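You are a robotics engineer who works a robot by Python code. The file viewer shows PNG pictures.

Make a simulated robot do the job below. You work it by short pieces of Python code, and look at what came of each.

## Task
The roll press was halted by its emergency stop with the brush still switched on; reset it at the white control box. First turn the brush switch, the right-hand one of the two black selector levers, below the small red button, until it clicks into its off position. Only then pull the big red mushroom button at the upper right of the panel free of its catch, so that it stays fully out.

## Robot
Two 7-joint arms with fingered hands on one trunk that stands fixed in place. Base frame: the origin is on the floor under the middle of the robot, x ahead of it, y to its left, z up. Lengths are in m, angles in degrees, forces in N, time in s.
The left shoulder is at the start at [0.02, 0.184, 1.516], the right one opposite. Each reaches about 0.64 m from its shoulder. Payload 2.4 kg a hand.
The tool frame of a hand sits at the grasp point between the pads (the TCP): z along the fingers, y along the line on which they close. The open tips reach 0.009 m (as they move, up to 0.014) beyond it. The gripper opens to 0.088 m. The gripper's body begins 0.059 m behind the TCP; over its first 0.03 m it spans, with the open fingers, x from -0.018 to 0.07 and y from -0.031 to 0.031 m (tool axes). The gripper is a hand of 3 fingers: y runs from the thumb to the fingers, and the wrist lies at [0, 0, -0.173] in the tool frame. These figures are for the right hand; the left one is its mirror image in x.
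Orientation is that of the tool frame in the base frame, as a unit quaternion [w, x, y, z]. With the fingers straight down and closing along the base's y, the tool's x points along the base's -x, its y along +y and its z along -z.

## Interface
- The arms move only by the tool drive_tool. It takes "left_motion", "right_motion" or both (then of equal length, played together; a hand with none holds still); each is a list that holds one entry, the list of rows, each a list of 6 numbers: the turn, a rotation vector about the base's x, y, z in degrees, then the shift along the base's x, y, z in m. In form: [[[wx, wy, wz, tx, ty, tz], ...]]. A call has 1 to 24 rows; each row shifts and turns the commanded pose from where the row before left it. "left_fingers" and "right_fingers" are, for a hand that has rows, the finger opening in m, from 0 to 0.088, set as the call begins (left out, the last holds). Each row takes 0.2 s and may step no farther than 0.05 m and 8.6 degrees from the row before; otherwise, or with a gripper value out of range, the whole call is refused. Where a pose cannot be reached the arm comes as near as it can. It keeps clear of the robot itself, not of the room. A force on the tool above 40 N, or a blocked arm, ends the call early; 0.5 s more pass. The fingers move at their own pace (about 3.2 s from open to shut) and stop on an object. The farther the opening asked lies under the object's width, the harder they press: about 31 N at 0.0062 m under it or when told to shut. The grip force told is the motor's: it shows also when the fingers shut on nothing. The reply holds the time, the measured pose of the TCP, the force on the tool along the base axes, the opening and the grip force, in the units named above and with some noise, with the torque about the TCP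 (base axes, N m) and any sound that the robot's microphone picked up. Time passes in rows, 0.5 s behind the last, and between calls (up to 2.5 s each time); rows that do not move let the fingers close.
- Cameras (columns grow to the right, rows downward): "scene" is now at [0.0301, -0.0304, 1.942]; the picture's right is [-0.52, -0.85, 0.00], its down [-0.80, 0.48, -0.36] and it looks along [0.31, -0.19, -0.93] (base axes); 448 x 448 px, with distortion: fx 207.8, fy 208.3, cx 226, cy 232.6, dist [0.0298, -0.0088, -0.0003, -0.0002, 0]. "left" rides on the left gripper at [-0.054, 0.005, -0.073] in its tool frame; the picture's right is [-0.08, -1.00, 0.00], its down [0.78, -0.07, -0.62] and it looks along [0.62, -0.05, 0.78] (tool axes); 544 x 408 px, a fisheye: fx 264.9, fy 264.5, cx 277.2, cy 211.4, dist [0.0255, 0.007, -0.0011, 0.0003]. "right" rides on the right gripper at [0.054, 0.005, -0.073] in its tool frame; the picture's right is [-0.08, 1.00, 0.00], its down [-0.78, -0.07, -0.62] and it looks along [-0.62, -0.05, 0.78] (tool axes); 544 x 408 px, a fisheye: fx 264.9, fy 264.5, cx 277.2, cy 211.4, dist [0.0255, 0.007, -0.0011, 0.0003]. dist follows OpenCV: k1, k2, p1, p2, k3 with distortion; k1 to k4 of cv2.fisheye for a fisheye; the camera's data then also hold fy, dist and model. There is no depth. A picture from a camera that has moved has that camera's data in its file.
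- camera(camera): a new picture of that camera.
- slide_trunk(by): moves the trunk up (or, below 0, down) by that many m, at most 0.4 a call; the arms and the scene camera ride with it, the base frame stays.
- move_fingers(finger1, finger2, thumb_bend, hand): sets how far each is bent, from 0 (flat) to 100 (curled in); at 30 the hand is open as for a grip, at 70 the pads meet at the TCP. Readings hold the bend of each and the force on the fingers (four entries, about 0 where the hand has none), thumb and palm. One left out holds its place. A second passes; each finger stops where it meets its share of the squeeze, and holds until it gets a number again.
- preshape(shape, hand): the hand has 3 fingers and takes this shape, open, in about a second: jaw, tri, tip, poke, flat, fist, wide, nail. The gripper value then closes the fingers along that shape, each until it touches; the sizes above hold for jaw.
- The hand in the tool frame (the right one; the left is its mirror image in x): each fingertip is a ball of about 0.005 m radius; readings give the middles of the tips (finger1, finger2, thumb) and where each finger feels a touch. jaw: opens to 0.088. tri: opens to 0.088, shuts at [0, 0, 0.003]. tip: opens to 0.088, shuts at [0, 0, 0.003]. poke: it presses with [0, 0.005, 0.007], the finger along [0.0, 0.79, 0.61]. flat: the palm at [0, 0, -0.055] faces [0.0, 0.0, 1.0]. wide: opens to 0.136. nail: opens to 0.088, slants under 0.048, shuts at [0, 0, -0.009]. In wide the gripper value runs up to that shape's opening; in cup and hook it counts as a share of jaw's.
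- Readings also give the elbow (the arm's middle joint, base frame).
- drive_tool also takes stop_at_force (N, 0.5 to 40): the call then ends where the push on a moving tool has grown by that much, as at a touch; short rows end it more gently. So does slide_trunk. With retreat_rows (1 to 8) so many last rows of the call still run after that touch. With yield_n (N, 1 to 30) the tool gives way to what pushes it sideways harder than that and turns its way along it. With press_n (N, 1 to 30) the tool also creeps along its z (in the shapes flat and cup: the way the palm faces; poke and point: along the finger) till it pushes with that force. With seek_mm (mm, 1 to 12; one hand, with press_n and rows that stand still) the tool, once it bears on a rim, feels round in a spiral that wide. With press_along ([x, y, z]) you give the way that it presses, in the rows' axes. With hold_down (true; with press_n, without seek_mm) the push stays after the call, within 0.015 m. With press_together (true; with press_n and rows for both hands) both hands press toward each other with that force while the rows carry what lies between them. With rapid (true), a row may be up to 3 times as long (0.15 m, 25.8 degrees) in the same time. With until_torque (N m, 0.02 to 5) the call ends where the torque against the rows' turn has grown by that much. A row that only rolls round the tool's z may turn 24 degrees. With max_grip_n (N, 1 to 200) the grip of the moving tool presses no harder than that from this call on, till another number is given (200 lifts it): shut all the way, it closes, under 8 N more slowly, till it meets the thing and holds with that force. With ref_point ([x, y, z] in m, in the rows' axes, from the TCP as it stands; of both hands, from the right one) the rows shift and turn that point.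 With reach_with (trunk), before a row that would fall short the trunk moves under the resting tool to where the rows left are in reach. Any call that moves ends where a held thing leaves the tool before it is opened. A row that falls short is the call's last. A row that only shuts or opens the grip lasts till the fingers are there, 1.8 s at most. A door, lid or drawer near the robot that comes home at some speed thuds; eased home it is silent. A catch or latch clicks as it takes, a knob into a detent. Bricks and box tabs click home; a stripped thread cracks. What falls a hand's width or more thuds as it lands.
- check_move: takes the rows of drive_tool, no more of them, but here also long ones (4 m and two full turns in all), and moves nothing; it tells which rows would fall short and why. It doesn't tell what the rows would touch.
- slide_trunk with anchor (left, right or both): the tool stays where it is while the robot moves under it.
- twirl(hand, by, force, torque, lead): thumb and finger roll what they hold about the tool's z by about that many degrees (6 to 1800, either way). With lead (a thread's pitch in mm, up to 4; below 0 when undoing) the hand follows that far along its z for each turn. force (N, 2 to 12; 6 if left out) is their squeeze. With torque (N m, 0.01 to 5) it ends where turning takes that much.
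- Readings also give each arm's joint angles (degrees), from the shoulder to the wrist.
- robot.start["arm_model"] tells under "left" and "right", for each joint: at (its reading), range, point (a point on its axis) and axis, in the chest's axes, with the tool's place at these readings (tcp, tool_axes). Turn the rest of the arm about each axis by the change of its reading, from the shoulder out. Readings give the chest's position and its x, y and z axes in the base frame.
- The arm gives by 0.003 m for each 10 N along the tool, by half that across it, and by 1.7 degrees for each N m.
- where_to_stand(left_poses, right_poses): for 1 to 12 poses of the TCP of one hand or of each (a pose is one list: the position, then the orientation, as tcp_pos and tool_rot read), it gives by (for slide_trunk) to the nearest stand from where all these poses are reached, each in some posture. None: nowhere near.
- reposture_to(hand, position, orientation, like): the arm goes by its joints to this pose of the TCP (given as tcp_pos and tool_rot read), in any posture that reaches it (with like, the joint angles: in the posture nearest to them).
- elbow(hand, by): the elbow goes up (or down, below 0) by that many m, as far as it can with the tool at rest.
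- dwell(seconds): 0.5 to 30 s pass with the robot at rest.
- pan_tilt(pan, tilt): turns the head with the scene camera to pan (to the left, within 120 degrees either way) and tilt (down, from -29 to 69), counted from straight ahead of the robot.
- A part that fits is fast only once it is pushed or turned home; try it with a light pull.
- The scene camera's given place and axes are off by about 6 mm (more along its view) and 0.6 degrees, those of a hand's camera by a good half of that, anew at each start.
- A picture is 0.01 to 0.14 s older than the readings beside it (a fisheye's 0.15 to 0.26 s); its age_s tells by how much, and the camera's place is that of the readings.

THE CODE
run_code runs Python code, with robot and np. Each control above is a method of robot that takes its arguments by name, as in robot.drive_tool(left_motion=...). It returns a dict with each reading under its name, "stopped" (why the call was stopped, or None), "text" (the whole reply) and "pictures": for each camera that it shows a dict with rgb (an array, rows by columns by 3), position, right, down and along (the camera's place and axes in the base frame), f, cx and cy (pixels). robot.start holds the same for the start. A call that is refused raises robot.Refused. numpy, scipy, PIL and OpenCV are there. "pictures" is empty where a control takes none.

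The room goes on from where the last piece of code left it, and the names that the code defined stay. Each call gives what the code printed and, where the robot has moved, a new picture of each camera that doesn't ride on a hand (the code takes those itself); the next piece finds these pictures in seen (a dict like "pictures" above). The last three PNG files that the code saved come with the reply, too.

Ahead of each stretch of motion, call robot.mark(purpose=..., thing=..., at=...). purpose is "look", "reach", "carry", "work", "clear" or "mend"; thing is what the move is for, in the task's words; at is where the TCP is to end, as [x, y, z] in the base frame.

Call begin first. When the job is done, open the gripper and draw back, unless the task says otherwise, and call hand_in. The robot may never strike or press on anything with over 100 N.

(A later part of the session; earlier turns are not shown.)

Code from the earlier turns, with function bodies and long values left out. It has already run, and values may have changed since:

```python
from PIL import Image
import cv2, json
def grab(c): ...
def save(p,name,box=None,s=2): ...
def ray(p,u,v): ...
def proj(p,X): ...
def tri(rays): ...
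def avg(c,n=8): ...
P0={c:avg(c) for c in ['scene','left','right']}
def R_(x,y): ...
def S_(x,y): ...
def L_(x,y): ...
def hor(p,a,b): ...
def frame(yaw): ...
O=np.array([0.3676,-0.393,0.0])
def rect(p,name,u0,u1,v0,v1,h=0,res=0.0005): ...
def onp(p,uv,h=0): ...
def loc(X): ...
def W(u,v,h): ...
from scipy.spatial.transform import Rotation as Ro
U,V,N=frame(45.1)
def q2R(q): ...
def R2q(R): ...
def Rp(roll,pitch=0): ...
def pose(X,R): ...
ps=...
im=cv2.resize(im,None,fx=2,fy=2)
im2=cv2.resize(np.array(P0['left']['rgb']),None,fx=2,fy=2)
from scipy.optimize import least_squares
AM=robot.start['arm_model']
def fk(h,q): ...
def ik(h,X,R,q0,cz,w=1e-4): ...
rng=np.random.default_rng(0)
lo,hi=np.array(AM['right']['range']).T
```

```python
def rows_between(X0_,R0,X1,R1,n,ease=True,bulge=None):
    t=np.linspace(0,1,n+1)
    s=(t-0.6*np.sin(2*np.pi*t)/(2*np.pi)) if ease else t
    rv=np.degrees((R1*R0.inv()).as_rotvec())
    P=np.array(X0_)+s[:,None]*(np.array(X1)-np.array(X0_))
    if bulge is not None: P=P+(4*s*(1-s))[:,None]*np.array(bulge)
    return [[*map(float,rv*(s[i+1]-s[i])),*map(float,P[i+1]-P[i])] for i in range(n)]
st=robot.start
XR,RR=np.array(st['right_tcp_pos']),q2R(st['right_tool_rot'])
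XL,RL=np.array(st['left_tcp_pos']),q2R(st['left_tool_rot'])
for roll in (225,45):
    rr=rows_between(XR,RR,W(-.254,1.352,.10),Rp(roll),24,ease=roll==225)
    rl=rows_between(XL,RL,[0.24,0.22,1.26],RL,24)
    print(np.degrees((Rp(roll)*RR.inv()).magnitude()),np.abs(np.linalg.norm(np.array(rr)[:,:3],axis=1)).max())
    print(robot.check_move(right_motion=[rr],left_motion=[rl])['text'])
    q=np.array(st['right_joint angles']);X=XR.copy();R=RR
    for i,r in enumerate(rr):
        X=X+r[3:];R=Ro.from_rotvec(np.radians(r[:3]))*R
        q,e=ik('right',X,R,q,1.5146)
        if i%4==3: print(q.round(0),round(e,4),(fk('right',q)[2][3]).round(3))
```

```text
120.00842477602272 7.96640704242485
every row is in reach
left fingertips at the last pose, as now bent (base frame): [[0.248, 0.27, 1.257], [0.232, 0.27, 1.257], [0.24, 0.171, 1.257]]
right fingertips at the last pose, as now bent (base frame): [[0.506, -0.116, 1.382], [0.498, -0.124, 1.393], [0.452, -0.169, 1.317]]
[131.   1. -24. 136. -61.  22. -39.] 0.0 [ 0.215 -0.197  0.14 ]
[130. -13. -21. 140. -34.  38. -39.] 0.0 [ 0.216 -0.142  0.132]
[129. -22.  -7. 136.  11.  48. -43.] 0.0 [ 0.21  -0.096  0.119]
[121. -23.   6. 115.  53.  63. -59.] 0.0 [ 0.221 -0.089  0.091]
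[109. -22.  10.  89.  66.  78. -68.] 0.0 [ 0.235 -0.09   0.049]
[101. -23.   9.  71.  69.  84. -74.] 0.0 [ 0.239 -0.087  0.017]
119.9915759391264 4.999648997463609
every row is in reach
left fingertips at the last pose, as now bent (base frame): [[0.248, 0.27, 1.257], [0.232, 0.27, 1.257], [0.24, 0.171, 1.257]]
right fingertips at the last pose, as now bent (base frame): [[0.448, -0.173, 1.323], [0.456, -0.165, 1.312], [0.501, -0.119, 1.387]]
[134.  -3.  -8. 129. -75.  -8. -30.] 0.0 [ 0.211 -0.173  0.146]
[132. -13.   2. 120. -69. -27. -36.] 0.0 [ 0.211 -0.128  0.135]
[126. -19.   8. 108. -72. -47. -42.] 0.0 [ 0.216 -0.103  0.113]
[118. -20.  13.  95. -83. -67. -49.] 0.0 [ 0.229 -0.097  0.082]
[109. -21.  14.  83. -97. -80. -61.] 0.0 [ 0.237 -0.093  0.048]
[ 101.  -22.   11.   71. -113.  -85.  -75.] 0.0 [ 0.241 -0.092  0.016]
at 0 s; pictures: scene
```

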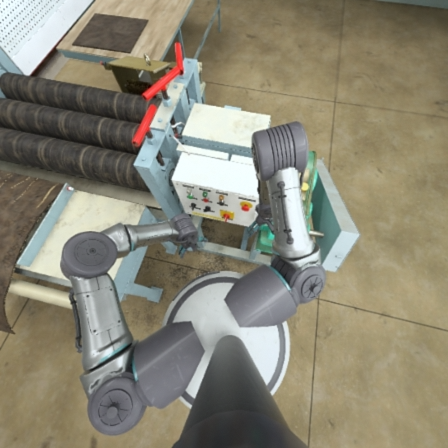

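```python
for b in (0,180):
    wps=[(W(-.254,1.352,.10),Rp(b+45),4),(W(-.254,1.352,.02),Rp(b+45),1),(W(-.254,1.352,.02),Rp(b),1),(W(-.254,1.352,.07),Rp(b),1),(W(-.053,1.458,.085),Rp(b),4),(W(-.053,1.458,.012),Rp(b),2),(W(-.053,1.458,.10),Rp(b),4)]
    X,R=XR,RR;rr=[]
    for X1,R1,n in wps: rr+=rows_between(X,R,X1,R1,n,False);X,R=X1,R1
    rl=rows_between(XL,RL,[0.24,0.22,1.26],RL,4,False);rl+=[[0]*6]*(len(rr)-4)
    print(b,robot.check_move(right_motion=[rr],left_motion=[rl])['text'])
```

```text
0 every row is in reach
left fingertips at the last pose, as now bent (base frame): [[0.248, 0.27, 1.257], [0.232, 0.27, 1.257], [0.24, 0.171, 1.257]]
right fingertips at the last pose, as now bent (base frame): [[0.301, -0.322, 1.466], [0.301, -0.322, 1.45], [0.37, -0.251, 1.459]]
180 every row is in reach
left fingertips at the last pose, as now bent (base frame): [[0.248, 0.27, 1.257], [0.232, 0.27, 1.257], [0.24, 0.171, 1.257]]
right fingertips at the last pose, as now bent (base frame): [[0.37, -0.253, 1.451], [0.37, -0.253, 1.467], [0.3, -0.322, 1.458]]
at 0 s; pictures: scene
```

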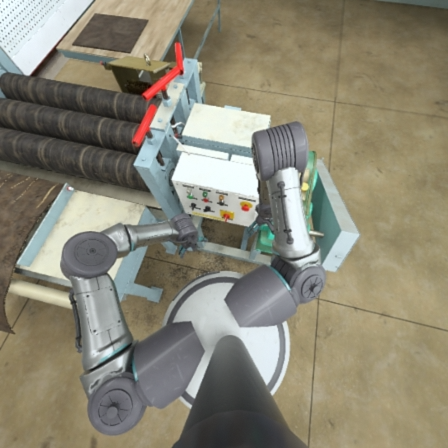

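```python
robot.mark(purpose="reach",thing="brush switch",at=[float(XR[0]),float(XR[1]),float(XR[2]-0.4)])
last=robot.slide_trunk(by=-0.4);print(last['text'])
P1={c:avg(c) for c in ['scene','left','right']}
save(P1['right'],'r.png')
rect(P1['scene'],'s.png',-0.44,0.06,0.76,1.18)
```

```text
clock: 5.5
left_tcp_pos: [0.2724, -0.0358, 0.8605]
left_tool_rot: [0.0, -0.001, 1.0, 0.001]
left_force: [0.0, 0.1, 0.7]
left_torque: [-0.01, 0.0, -0.03]
left_width: 0.0879
left_gripper_force: 0.2
left_shape: jaw
left_bend: [30.0, 30.0, 30.0]
left_finger forces: [0.0, 0.0, 0.1, 0.0, 0.1, 0.1]
left_fingertips: [[-0.0076, 0.0488, 0.0038], [0.0078, 0.0495, 0.0035], [-0.001, -0.0496, 0.0036]]
left_joint angles: [103.7, -4.0, 55.3, 96.4, 102.2, 53.9, 2.2]
left_elbow: [0.2545, 0.1479, 1.1595]
right_tcp_pos: [0.2149, -0.2752, 0.8666]
right_tool_rot: [0.0, -0.001, 1.0, 0.0]
right_force: [-0.3, -0.2, 0.6]
right_torque: [0.0, -0.02, 0.01]
right_width: 0.0876
right_gripper_force: 0.1
right_shape: jaw
right_bend: [30.0, 30.0, 30.0]
right_finger forces: [0.1, 0.0, 0.0, 0.0, 0.1, 0.0]
right_fingertips: [[0.008, 0.0486, 0.0047], [-0.008, 0.0484, 0.0039], [0.0, -0.0502, 0.003]]
right_joint angles: [132.8, 10.8, -21.1, 134.0, -79.6, 8.5, -32.7]
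right_elbow: [0.2076, -0.24, 1.2572]
trunk travel left (down, up): [-0.33, 0.5]
chest position: [0.0003, 0.0003, 1.1174]
chest axes: [[1.0, 0.0, -0.0003], [0.0, 1.0, 0.0001], [0.0003, -0.0001, 1.0]]
head pan, tilt: [-31.3, 68.8]
at 6 s; pictures: scene, r.png, s.png
```

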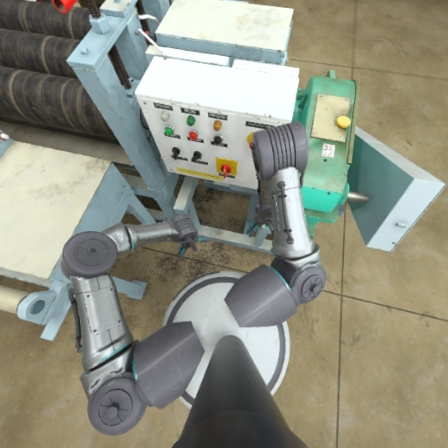

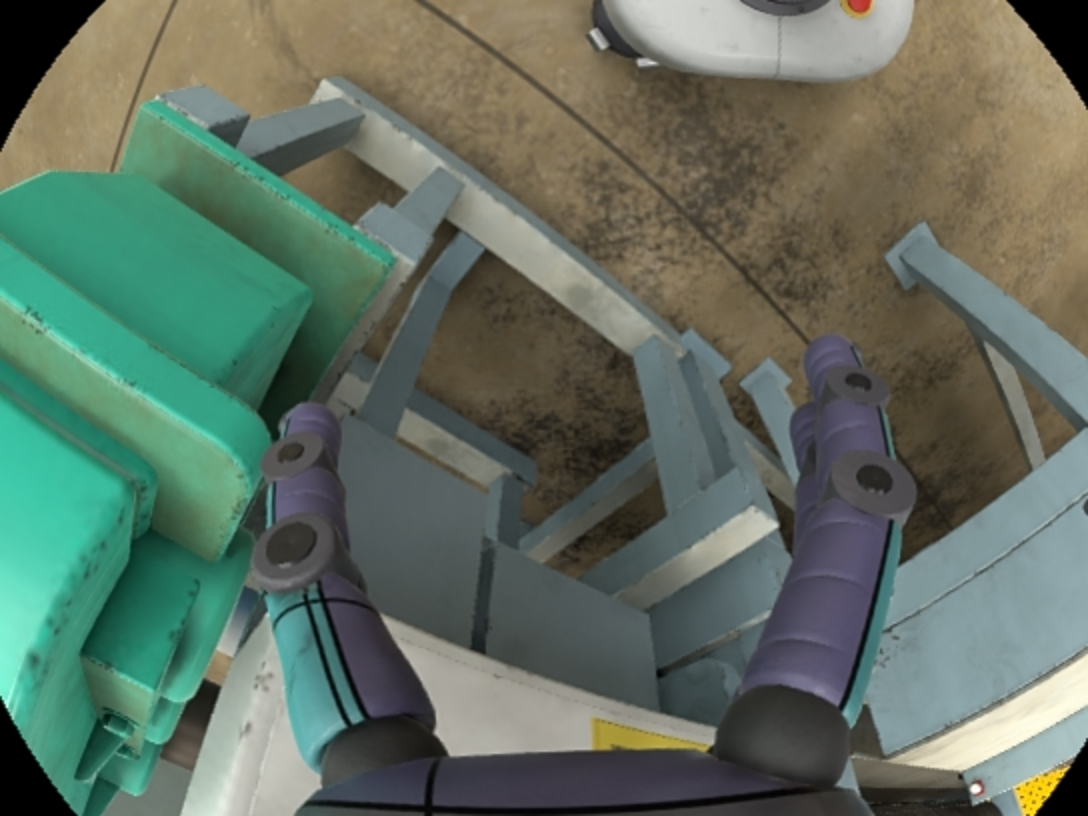

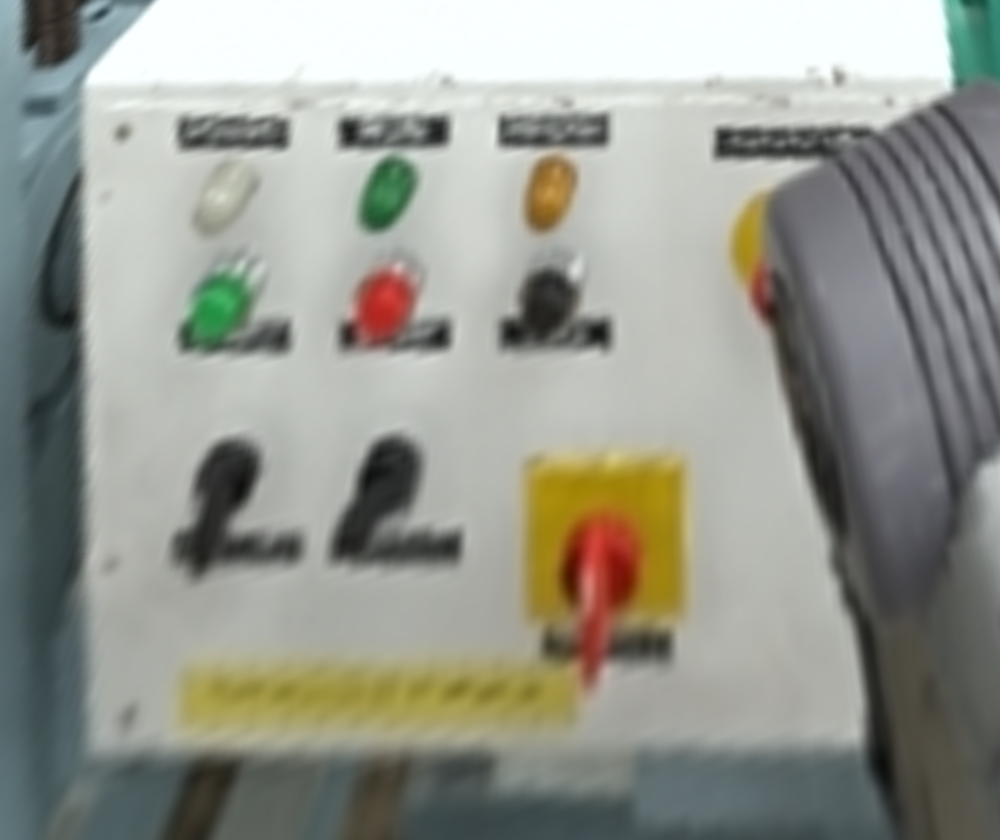

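```python
print(tri([ray(P0['left'],118/2,108/2),ray(P0['right'],1068/2,208/2)]))
XR,RR=np.array(last['right_tcp_pos']),q2R(last['right_tool_rot'])
XL,RL=np.array(last['left_tcp_pos']),q2R(last['left_tool_rot'])
Xc,Rc=W(-.253,.950,.10),Rp(40)
rr=rows_between(XR,RR,Xc,Rc,24,bulge=0.02*N)
rl=rows_between(XL,RL,[0.23,0.21,XL[2]],RL,14)+[[0]*6]*10
print(np.linalg.norm(np.array(rr)[:,:3],axis=1).max())
print(robot.check_move(right_motion=[rr],left_motion=[rl])['text'])
```

```text
(array([0.31255736, 0.59984754, 0.64903544]), [0.0003009976131923622, 0.0003009976131923995])
8.159608748391094
every row is in reach
left fingertips at the last pose, as now bent (base frame): [[0.239, 0.259, 0.857], [0.223, 0.259, 0.857], [0.231, 0.16, 0.857]]
right fingertips at the last pose, as now bent (base frame): [[0.447, -0.177, 0.923], [0.455, -0.17, 0.91], [0.504, -0.119, 0.98]]
at 6 s; pictures: scene
```

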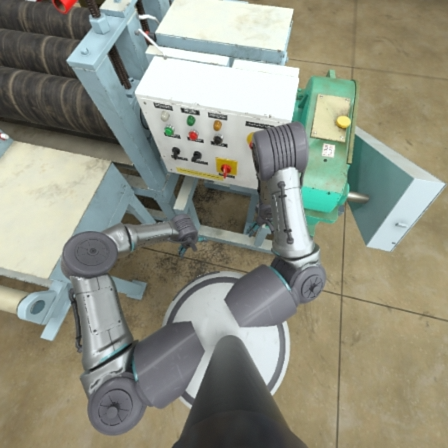

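```python
def show(r):
    X=np.array(r['right_tcp_pos']);R=q2R(r['right_tool_rot'])
    B=np.stack([U,V,N])
    print('t',r['clock'],'stopped',r['stopped'],'| loc',loc(X).round(4),'rot',(Rp(0).inv()*R).as_euler('zyx',degrees=True).round(1),'F',(B@r['right_force']).round(1),'T',(B@r['right_torque']).round(2),'w',r['right_width'],'g',r['right_gripper_force'],r['right_finger forces'])
    print('  tips',r['right_fingertips'],'q',r['right_joint angles'])
    for l in r['text'].split('\n'):
        if l.split(':')[0] not in robot.start: print('  >>',l)
robot.mark(purpose="reach",thing="brush switch",at=Xc.tolist())
last=robot.drive_tool(right_motion=[rr],left_motion=[rl],right_fingers=0.045);show(last)
P2=avg('right');save(P2,'r.png')
rect(P2,'r2.png',-0.38,-0.12,0.85,1.08,res=0.00025)
```

```text
t 10.8 stopped None | loc [-0.2532  0.9471  0.101 ] rot [40.3  0.1 -0.2] F [0.6 0.1 0.3] T [0.04 0.   0.01] w 0.0456 g 0.0 [0.0, 0.0, 0.1, 0.0, 0.0, 0.1]
  tips [[0.0082, 0.028, 0.0033], [-0.0081, 0.0281, 0.0037], [0.0002, -0.0278, 0.0028]] q [97.3, -14.9, 20.6, 69.8, -122.9, -92.2, -82.6]
  >> left joints allow a turn about the tool's z of: [340.0, -190.0]
  >> right joints allow a turn about the tool's z of: [270.0, -90.0]
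at 11 s; pictures: scene, r.png, r2.png
```

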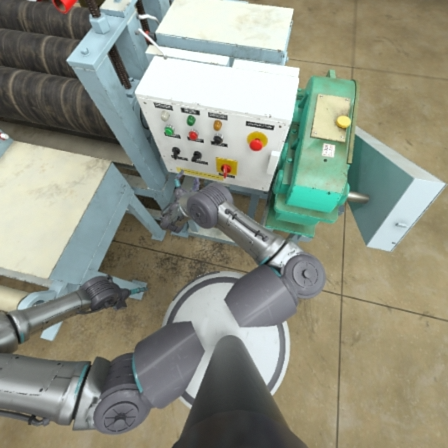

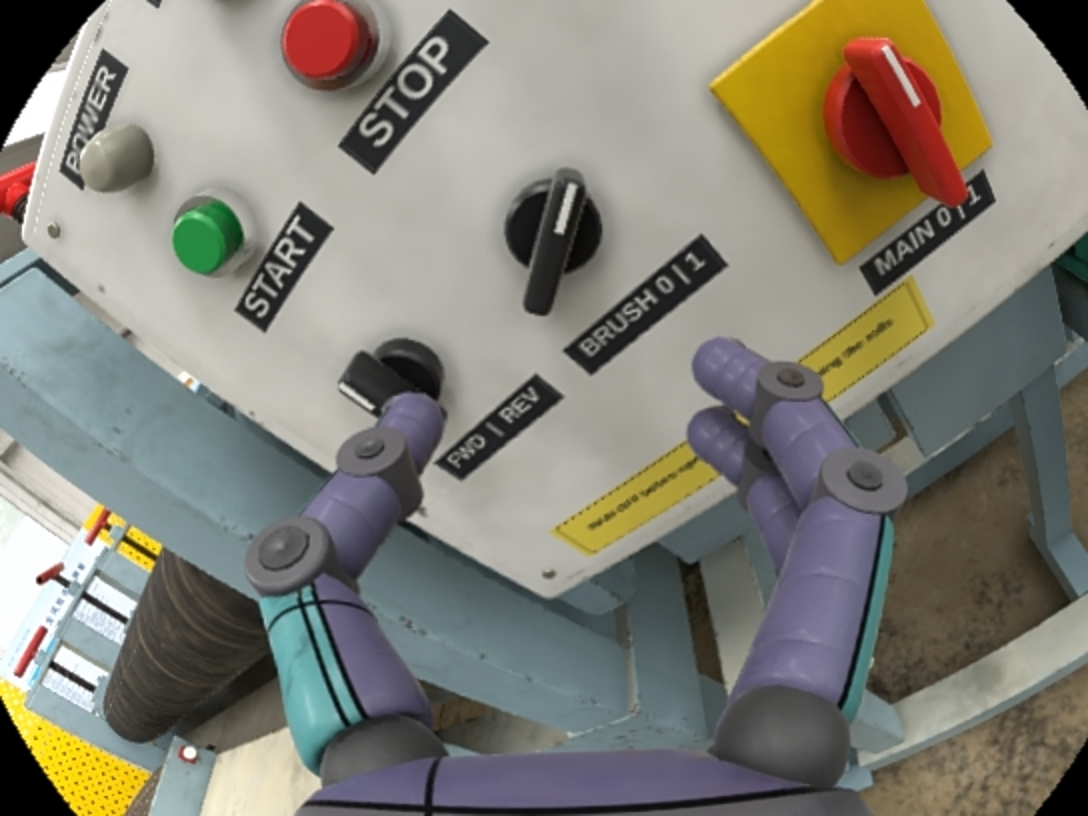

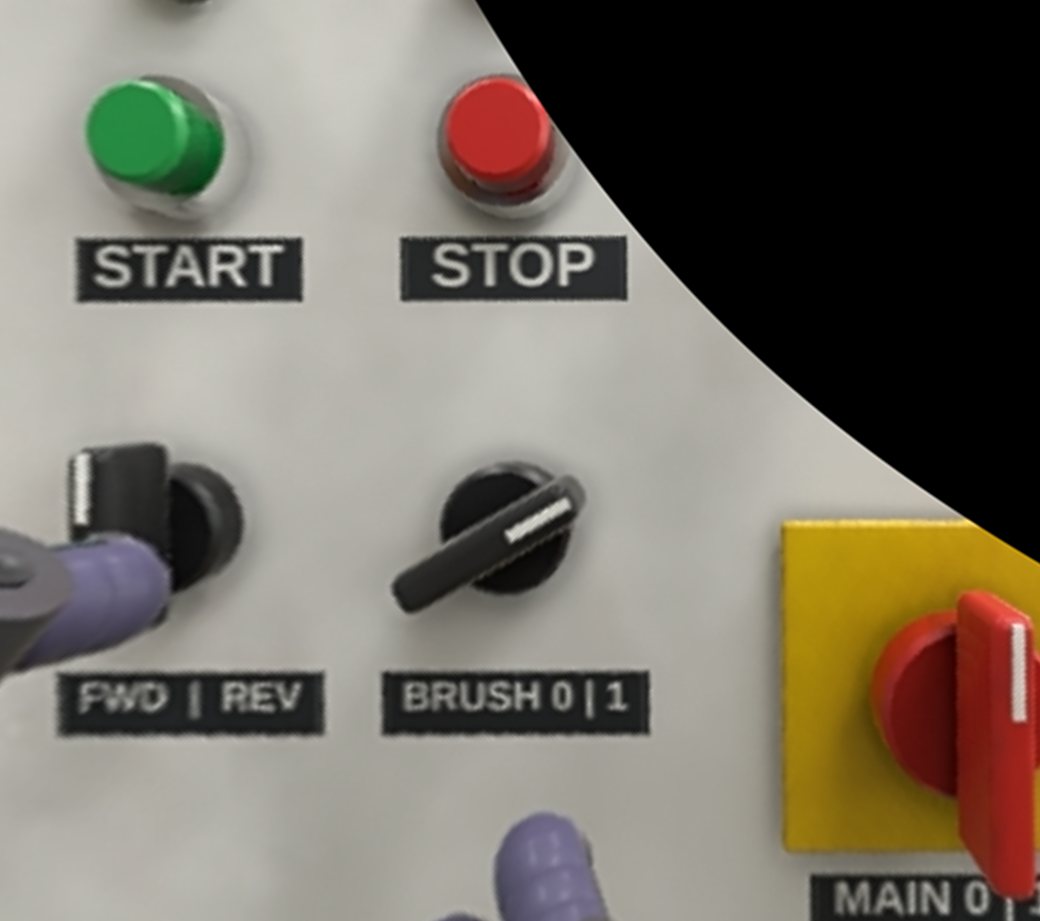

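```python
def go(X1,R1,n,ease=True,hold=0,bulge=None,**k):
    global Xc,Rc,last
    rr=rows_between(Xc,Rc,X1,R1,n,ease,bulge)+[[0]*6]*hold
    last=robot.drive_tool(right_motion=[rr],**k)
    if last['stopped']: Xc,Rc=np.array(last['right_tcp_pos']),q2R(last['right_tool_rot'])
    else: Xc,Rc=np.array(X1),R1
    show(last);return last
Xt=W(-.2505,.951,.055)
robot.mark(purpose="reach",thing="brush switch",at=Xt.tolist())
go(Xt,Rp(61),6,right_fingers=0.028)
P3=avg('right')
def overlay(p,r,name,box,s,extra=[]):
    im=Image.fromarray(p['rgb']).crop(box);im=np.array(im.resize((im.width*s,im.height*s),Image.BICUBIC))
    X=np.array(r['right_tcp_pos']);R=q2R(r['right_tool_rot'])
    for t in r['right_fingertips']:
        Y=X+R.apply(t);q=(proj(p,Y)[0]+.5-box[:2])*s
        cv2.circle(im,tuple(int(a) for a in q),int(.0055/np.linalg.norm(Y-p['position'])*p['f']*s),(0,255,0),1)
    for Y in extra:
        q=(proj(p,Y)[0]+.5-box[:2])*s;cv2.circle(im,tuple(int(a) for a in q),3,(0,255,255),-1)
    Image.fromarray(im).save(name)
overlay(P3,last,'r.png',(180,70,380,260),5,[W(-.2505,.95,.034),W(-.2505,.95,.011)])
rect(P3,'r2.png',-0.38,-0.12,0.85,1.08,res=0.00025)
print(loc(P3['position']),loc(P2['position']))
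```

```text
t 12.5 stopped None | loc [-0.2496  0.9484  0.0553] rot [61.1 -0.1 -0.2] F [-0.8 -0.3  0.1] T [-0.02 -0.01  0.01] w 0.0287 g 0.1 [0.0, 0.1, 0.0, 0.0, 0.0, 0.0]
  tips [[0.0079, 0.0183, 0.0029], [-0.0076, 0.0189, 0.0039], [0.0001, -0.0197, 0.0032]] q [95.0, -9.6, 19.5, 62.8, -127.6, -85.7, -65.5]
  >> right joints allow a turn about the tool's z of: [250.0, -110.0]
[-0.2008289   0.97        0.12742388] [-0.21533308  0.9854      0.17279489]
at 12 s; pictures: scene, r.png, r2.png
```

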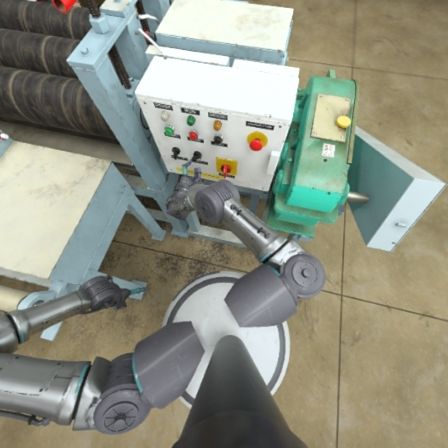

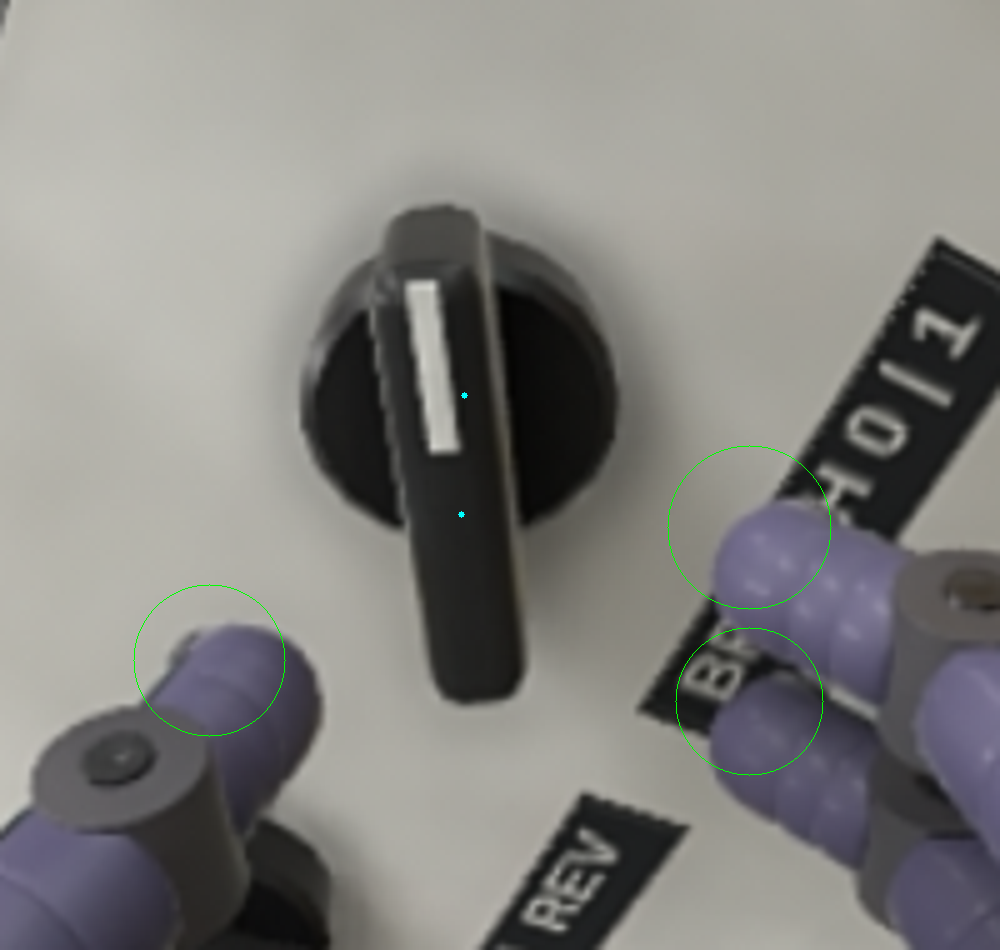

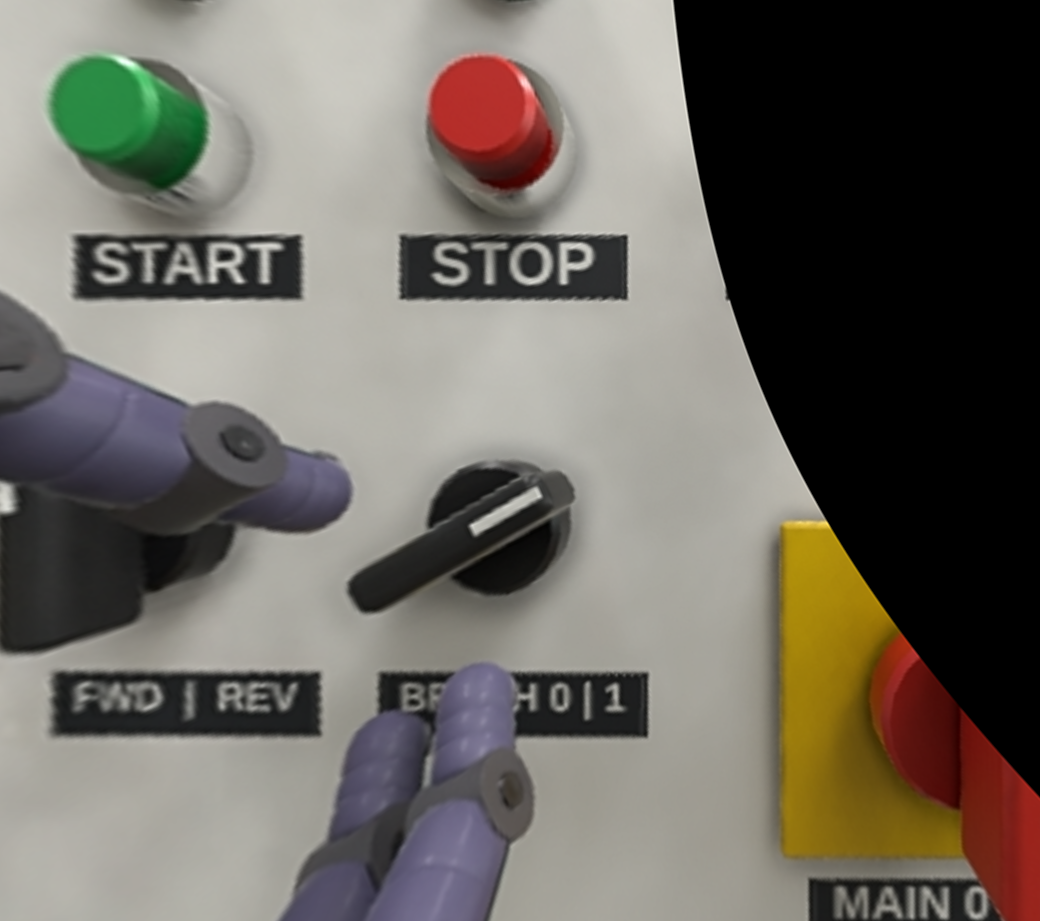

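```python
r3=last
def cam_tool(p):
    # tool pose implied by the picture's nominal camera data
    C=np.stack([p['right'],p['down'],p['along']],1);return C
X3=np.array(r3['right_tcp_pos']);R3=q2R(r3['right_tool_rot']).as_matrix()
Ct=R3.T@cam_tool(P3);ct=R3.T@(P3['position']-X3);print(ct,Ct)
ct=np.array([0.054,0.005,-0.073])
def c3(x,y): return (180+x/5-.5,70+y/5-.5)
def c2(x,y): return (x/2-.5,y/2-.5)
tips=[([.008,.0187,.0034],c3(788,574)),([-.008,.0187,.0034],c3(778,745)),([0,-.0197,.0032],c3(252,695)),
([.008,.0277,.0034],c2(722,366)),([-.008,.0277,.0034],c2(714,433)),([0,-.0282,.003],c2(416,420)),
([.008,.0486,.004],c2(831,361)),([0,-.050,.003],c2(314,430))]
def unrect(p,x,y): return proj(p,W(-0.38+x*.00025,1.08-y*.00025,0))[0]
LM={'startTL':((77,239),(73,235)),'startBR':((303,302),(302,298)),'stopTL':((401,237),(400,235)),'stopBR':((628,300),(628,299)),'fwdBL':((57,736),(52,736)),'fwdTR':((325,672),(321,673)),'brTL':((382,672),(378,673)),'brBR':((650,734),(648,737)),'yTL':((783,521),(781,522)),'yBL':((785,851),(781,857)),'lineA':((509,537),(473,529)),'lineB':((568,503),(540,492))}
def corr(p,c):
    q=dict(p);C=cam_tool(p);q['position']=p['position']+C@c[:3];C2=C@Ro.from_rotvec(c[3:6]).as_matrix()
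    q['right'],q['down'],q['along']=C2.T;return q
pt=dict(P3);pt['position']=ct;pt['right'],pt['down'],pt['along']=Ct.T
def res(c):
    q=corr(pt,c);o=[]
    for t,uv in tips:o+=list(proj(q,np.array(t))[0]-uv)
    return np.r_[o,c[:3]/0.004,c[3:]/np.radians(.35)]
s=least_squares(res,np.zeros(6));CAL=s.x;print(CAL,s.fun.round(1))
for k,(a,b) in LM.items():
    X,e=tri([ray(corr(P2,CAL),*unrect(P2,*a)),ray(corr(P3,CAL),*unrect(P3,*b))]);print(k,loc(X).round(4),np.round(e,4))
for k,a in {'stopBR':(303,655),'startBR':(640,858),'brBR':(222,197),'yTL':(122,298)}.items():
    X,e=tri([ray(corr(P0['right'],CAL),290+a[0]/12-.5,200+a[1]/12-.5),ray(corr(P2,CAL),*unrect(P2,*LM[k][0])),ray(corr(P3,CAL),*unrect(P3,*LM[k][1]))]);print(k,loc(X).round(4),np.round(e,4))
```

```text
[ 0.05330534  0.00489856 -0.07197441] [[-8.67310825e-02 -7.80223714e-01 -6.19358937e-01]
 [ 9.96176655e-01 -6.83304402e-02 -5.34880465e-02]
 [-5.21576278e-04 -6.21581215e-01  7.83332877e-01]]
[-0.00271869 -0.00286768 -0.00169125 -0.00148049  0.00052257 -0.00660486] [-0.7 -1.  -1.   0.3  0.1  0.4  1.  -0.5  0.5  1.3  0.4  1.1 -0.4 -1.1
  0.1 -0.4 -0.7 -0.7 -0.4 -0.2  0.1 -1.1]
startTL [-3.6140e-01  1.0244e+00 -4.0000e-04] [0.0004 0.0004]
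startBR [-0.3055  1.0093 -0.0025] [0.0006 0.0006]
stopTL [-0.2811  1.0259 -0.0033] [0.0005 0.0005]
stopBR [-0.2231  1.0105 -0.006 ] [0.0006 0.0006]
fwdBL [-0.3671  0.8985 -0.0019] [0.0002 0.0002]
fwdTR [-0.3     0.9145 -0.0031] [0.0003 0.0003]
brTL [-0.2855  0.9145 -0.0033] [0.0003 0.0003]
brBR [-0.217   0.8978 -0.0053] [0.0007 0.0007]
yTL [-0.1808  0.9506 -0.0197] [0.0001 0.0001]
yBL [-0.1842  0.8772  0.0075] [0.0006 0.0006]
lineA [-0.2466  0.9565  0.0277] [0. 0.]
lineB [-0.2346  0.9633  0.025 ] [0.0001 0.0001]
stopBR [-0.2225  1.0091  0.0015] [0.0004 0.0008 0.0012]
startBR [-0.3037  1.0089  0.0015] [0.0014 0.0005 0.0014]
brBR [-0.2167  0.9024  0.0024] [0.0009 0.0005 0.0013]
yTL [-0.1849  0.9554  0.0051] [0.0008 0.0004 0.0013]
at 12 s; pictures: none, as the robot has not moved
```

```python
def avgp(c='right',n=10):
    rs=[robot.camera(camera=c) for _ in range(n)];ps=[r['pictures'][c] for r in rs]
    p=dict(ps[-1]); p['rgb']=np.mean([np.asarray(q['rgb'],float) for q in ps],0).round().astype(np.uint8)
    for k in ['position','right','down','along']: p[k]=np.mean([q[k] for q in ps],0)
    return p,rs
p,rs=avgp();print(np.std([r['pictures']['right']['position'] for r in rs],0), rs[0].keys())
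Q3=corr(p,CAL);Q2=corr(P2,CAL);Q0=corr(P0['right'],CAL)
print('tcp by cam',loc(p['position']-R3@ct),'read',loc(X3),'cmd',loc(Xc))
for h in (0.030,0.034):
    a,b=loc(onp(Q3,c3(420,268),h)),loc(onp(Q3,c3(481,702),h));print(h,a,b,(a+b)/2,np.degrees(np.arctan2(*(a-b)[:2])))
for h in (0.002,0.010): print(h,loc(onp(Q3,c3(458,405),h)),loc(onp(Q2,unrect(P2,505,532),h)))
print('label',loc(onp(Q3,unrect(P3,513,705),.002)),loc(onp(Q2,unrect(P2,516,703),.002)),loc(onp(Q2,unrect(P2,191,704),.002)))
for h in (0.030,0.034): print('fwd',h,loc(onp(Q2,unrect(P2,81,490),h)))
# lever lower end from the start view
print(loc(tri([ray(Q0,290+565/12-.5,200+398/12-.5),ray(Q3,*c3(481,700))])[0]))
```

```text
[5.55111512e-17 2.77555756e-17 0.00000000e+00] dict_keys(['stopped', 'text', 'taken', 'pictures'])
tcp by cam [-0.25021709  0.9481513   0.05425667] read [-0.24956414  0.9484      0.05528453] cmd [-0.2505  0.951   0.055 ]
0.03 [-0.2319534   0.96465834  0.03      ] [-0.26832625  0.94331562  0.03      ] [-0.25013982  0.95398698  0.03      ] 59.596613600871116
0.034 [-0.23059063  0.96503636  0.034     ] [-0.26546306  0.94457405  0.034     ] [-0.24802684  0.95480521  0.034     ] 59.59661360087131
0.002 [-0.25375972  0.95257836  0.002     ] [-0.25323295  0.95183687  0.002     ]
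0.01 [-0.25024889  0.95393832  0.01      ] [-0.2514339   0.95361291  0.01      ]
label [-0.24884567  0.90893837  0.002     ] [-0.25026846  0.90972235  0.002     ] [-0.33057944  0.90890299  0.002     ]
fwd 0.03 [-0.33464153  0.96617789  0.03      ]
fwd 0.034 [-0.33127752  0.9668376   0.034     ]
[-0.268039    0.94365089  0.03049881]
at 12 s; pictures: none, as the robot has not moved
```

```python
Xc=Xc+0.0006*U-0.0027*V   # book-keeping: commanded pose as it really reads
Xt=W(-.2500,.954,.024)
robot.mark(purpose="reach",thing="brush switch",at=Xt.tolist())
go(Xt,Rp(60),7,stop_at_force=6,right_fingers=0.02)
if not last['stopped']:
    last=robot.drive_tool(right_motion=[[[0]*6]],right_fingers=0.0,max_grip_n=20);show(last)
P4=avg('right');save(P4,'r.png')
```

```text
t 14.5 stopped None | loc [-0.2502  0.9536  0.0245] rot [59.9  0.2 -0.2] F [-0.1  0.3  0.4] T [-0.02  0.01 -0.01] w 0.0193 g 0.1 [0.9, 0.1, 0.0, 0.0, 0.1, 0.0]
  tips [[0.0085, 0.0143, 0.0031], [-0.0077, 0.0154, 0.0031], [0.0001, -0.0161, 0.0027]] q [93.3, -7.7, 17.1, 55.7, -128.3, -79.9, -69.6]
  >> right_touch: [[0.0061, 0.0139, 0.009], -, -]
  >> right joints allow a turn about the tool's z of: [250.0, -110.0]
t 16.0 stopped None | loc [-0.2501  0.9525  0.024 ] rot [60.1  0.2 -0.3] F [-0.6 -1.   1.2] T [-0.02  0.02 -0.02] w 0.0106 g 20.3 [10.5, 7.0, 0.0, 0.0, 15.9, 0.0]
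  tips [[0.0083, 0.0062, 0.0034], [-0.0072, 0.0077, 0.002], [-0.0002, -0.0065, 0.0]] q [93.2, -7.7, 17.1, 55.4, -128.2, -79.7, -69.7]
  >> left_mean force: [-0.03, -0.03, 0.16]
  >> right_mean force: [-1.15, 0.62, -0.27]
  >> right_touch: [[0.0084, 0.0052, 0.0023], [-0.0092, 0.0044, 0.0021], [0.0005, -0.0036, 0.0015]]
  >> right joints allow a turn about the tool's z of: [250.0, -110.0]
at 16 s; pictures: scene, r.png
```

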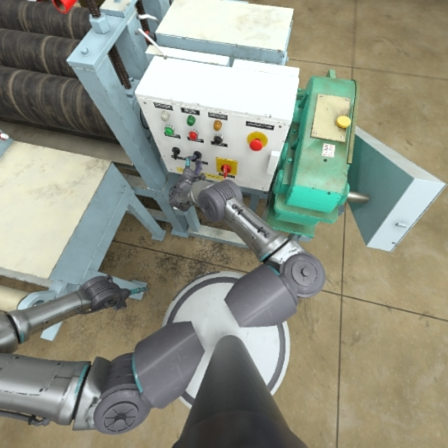

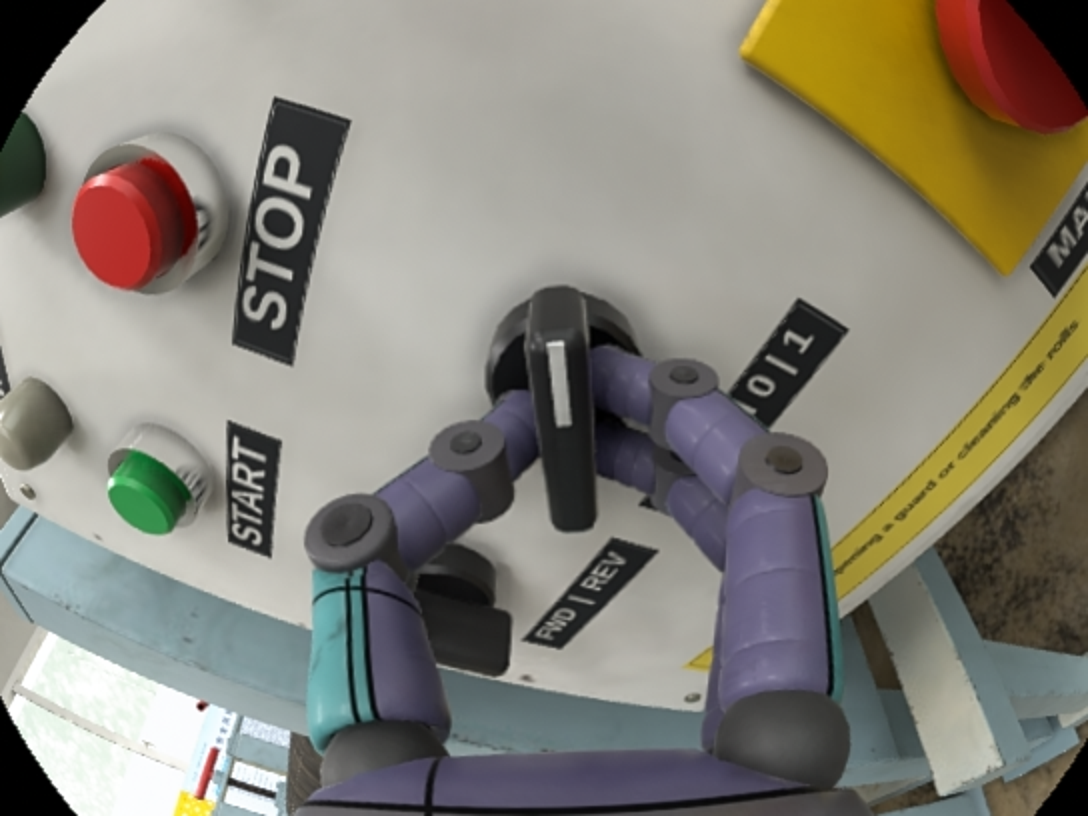

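```python
Xt=W(-.2500,.954,.025)
robot.mark(purpose="work",thing="brush switch",at=Xt.tolist())
go(Xt,Rp(0),14,until_torque=0.5)
P5=avg('right');save(P5,'r.png')
rect(corr(P5,CAL),'r2.png',-0.38,-0.12,0.85,1.08,h=.034,res=0.00025)
```

```text
t 19.1 stopped None | loc [-0.2484  0.9528  0.0246] rot [-0.1 -0.2 -0.4] F [ 4.1  0.  -2.7] T [-0.04 -0.04 -0.01] w 0.0096 g 20.4 [10.2, 8.9, 0.0, 0.1, 14.9, 0.0]
  tips [[0.0089, 0.0077, 0.0036], [-0.0072, 0.0077, 0.002], [-0.0002, -0.0065, 0.0]] q [94.7, -11.9, 8.8, 56.4, -120.2, -76.0, -126.8]
  >> right_touch: [[0.0075, 0.0049, 0.0028], [-0.0074, 0.0047, 0.0024], [0.0001, -0.0037, 0.0008]]
  >> right joints allow a turn about the tool's z of: [310.0, -50.0]
  >> heard: click
at 19 s; pictures: scene, r.png, r2.png
```

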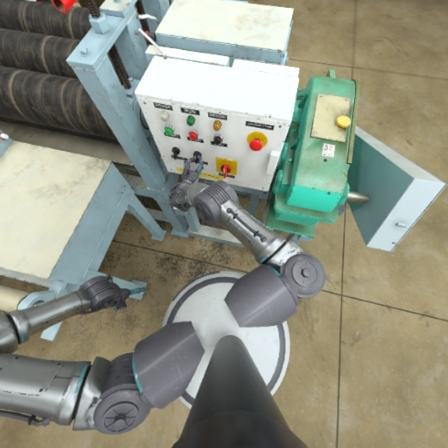

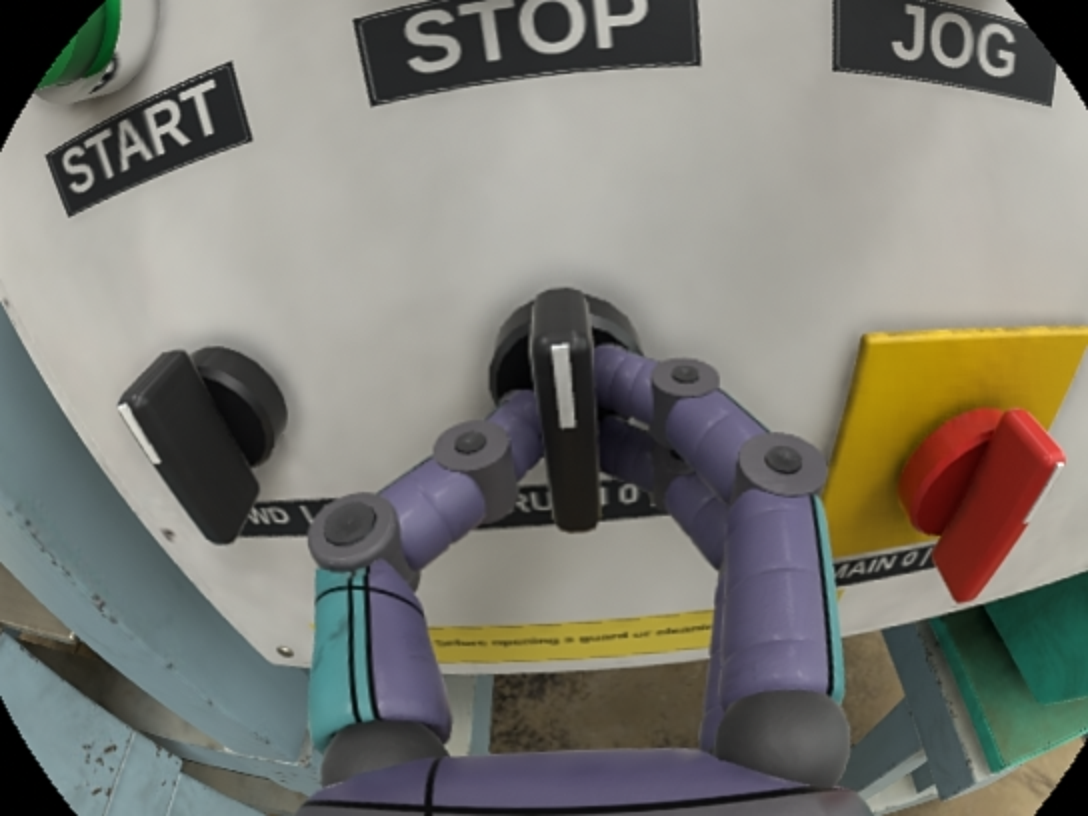

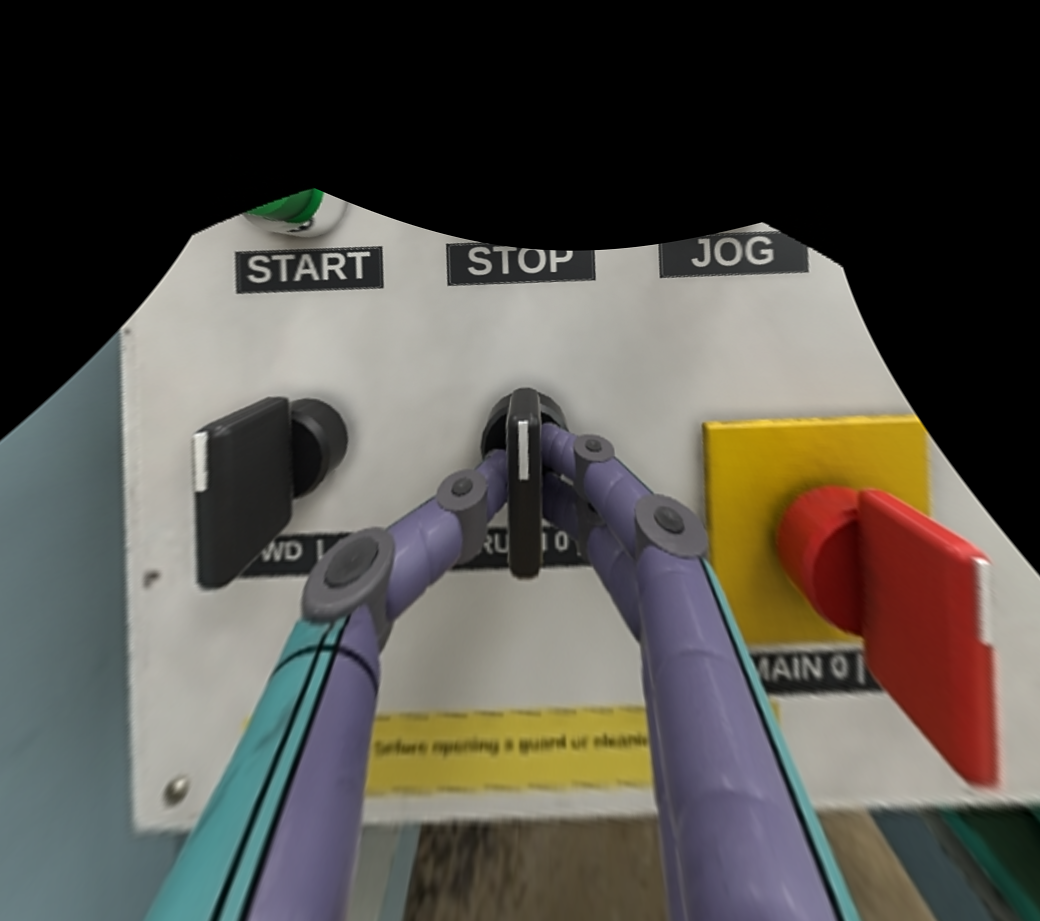

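```python
print(loc(onp(Q0,R_(328,487),.002)))
rect(Q0,'r2.png',-0.13,0.03,0.97,1.14,h=.002,res=0.0002)
for h in (.025,.03,.035): print(loc(onp(Q0,R_(372,443),h)))
def bez(P,n):
    from math import comb
    t=np.linspace(0,1,n+1);s=(t-0.6*np.sin(2*np.pi*t)/(2*np.pi))[:,None];m=len(P)-1
    C=sum(comb(m,i)*s**i*(1-s)**(m-i)*np.array(P[i]) for i in range(m+1))
    return C,[[0,0,0,*map(float,d)] for d in np.diff(C,axis=0)]
Xt=W(-.053,1.062,.08)
C,rr=bez([Xc,W(-.25,.954,.10),W(-.24,.97,.11),W(-.08,1.062,.11),Xt],18)
print(np.array([loc(c) for c in C]).round(3))
print(robot.check_move(right_motion=[rr+[[0,0,0,*(-0.06*N)],[0,0,0,*(0.08*N)]]])['text'])
```

```text
[-0.04839937  1.0619517   0.002     ]
[-0.04898554  1.06076013  0.025     ]
[-0.04626217  1.06741053  0.03      ]
[-0.04353881  1.07406094  0.035     ]
[[-0.25   0.954  0.025]
 [-0.25   0.954  0.032]
 [-0.25   0.954  0.039]
 [-0.249  0.955  0.048]
 [-0.248  0.956  0.057]
 [-0.245  0.958  0.068]
 [-0.239  0.963  0.079]
 [-0.229  0.97   0.088]
 [-0.213  0.98   0.096]
 [-0.191  0.994  0.1  ]
 [-0.166  1.009  0.102]
 [-0.139  1.024  0.102]
 [-0.114  1.037  0.1  ]
 [-0.093  1.047  0.096]
 [-0.078  1.054  0.093]
 [-0.067  1.058  0.089]
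 [-0.06   1.061  0.086]
 [-0.056  1.062  0.083]
 [-0.053  1.062  0.08 ]]
every row is in reach
right fingertips at the last pose, as now bent (base frame): [[0.33, -0.293, 1.071], [0.329, -0.292, 1.055], [0.339, -0.281, 1.063]]
at 19 s; pictures: scene, r2.png
```

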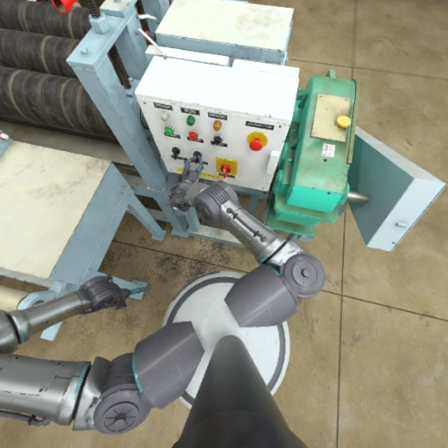

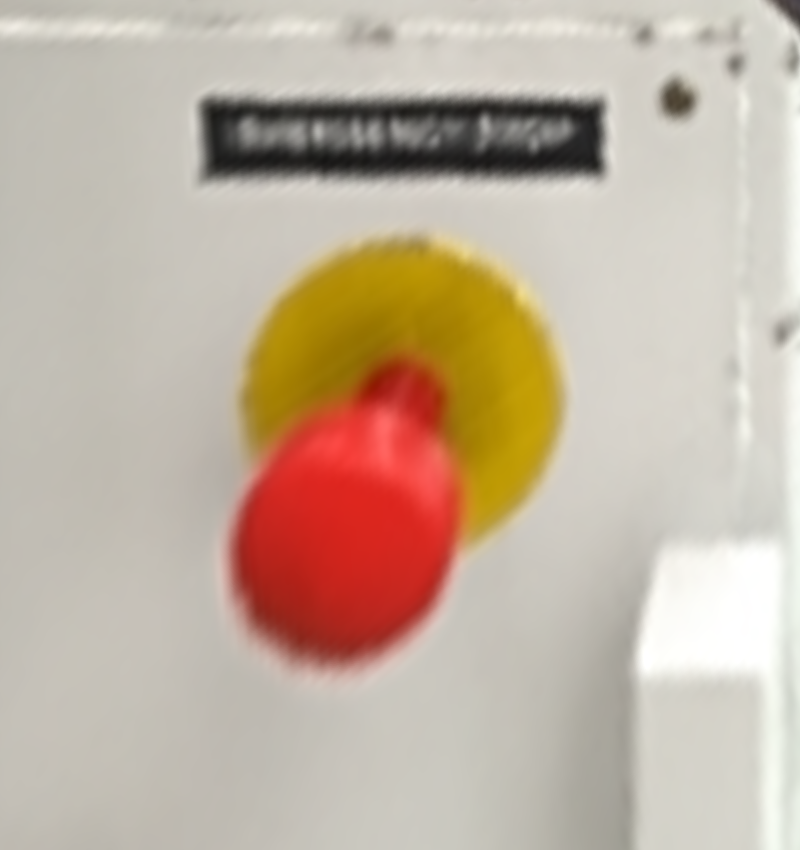

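```python
def run(rr,**k):
    global Xc,Rc,last
    last=robot.drive_tool(right_motion=[rr],**k)
    if last['stopped']: Xc,Rc=np.array(last['right_tcp_pos']),q2R(last['right_tool_rot'])
    else:
        for r in rr: Xc=Xc+np.array(r[3:]);Rc=Ro.from_rotvec(np.radians(r[:3]))*Rc
    show(last)
Xt=W(-.249,.955,.07)
robot.mark(purpose="clear",thing="brush switch",at=Xt.tolist())
run([[0]*6]*2+rows_between(Xc,Rc,Xt,Rp(0),5),right_fingers=0.06)
P6=avg('right');save(P6,'r.png')
rect(corr(P6,CAL),'r2.png',-0.38,-0.12,0.85,1.08,h=.034,res=0.00025)
```

```text
t 22.5 stopped None | loc [-0.2496  0.9555  0.0708] rot [ 0.1 -0.1 -0.2] F [-0.5  0.3  0.2] T [ 0.    0.02 -0.01] w 0.0586 g 0.0 [0.1, 0.0, 0.1, 0.0, 0.0, 0.0]
  tips [[0.0077, 0.0354, 0.0031], [-0.0073, 0.0355, 0.0042], [-0.0001, -0.0347, 0.0029]] q [98.9, -12.7, 17.2, 68.3, -122.8, -86.6, -123.6]
  >> right joints allow a turn about the tool's z of: [310.0, -50.0]
at 23 s; pictures: scene, r.png, r2.png
```

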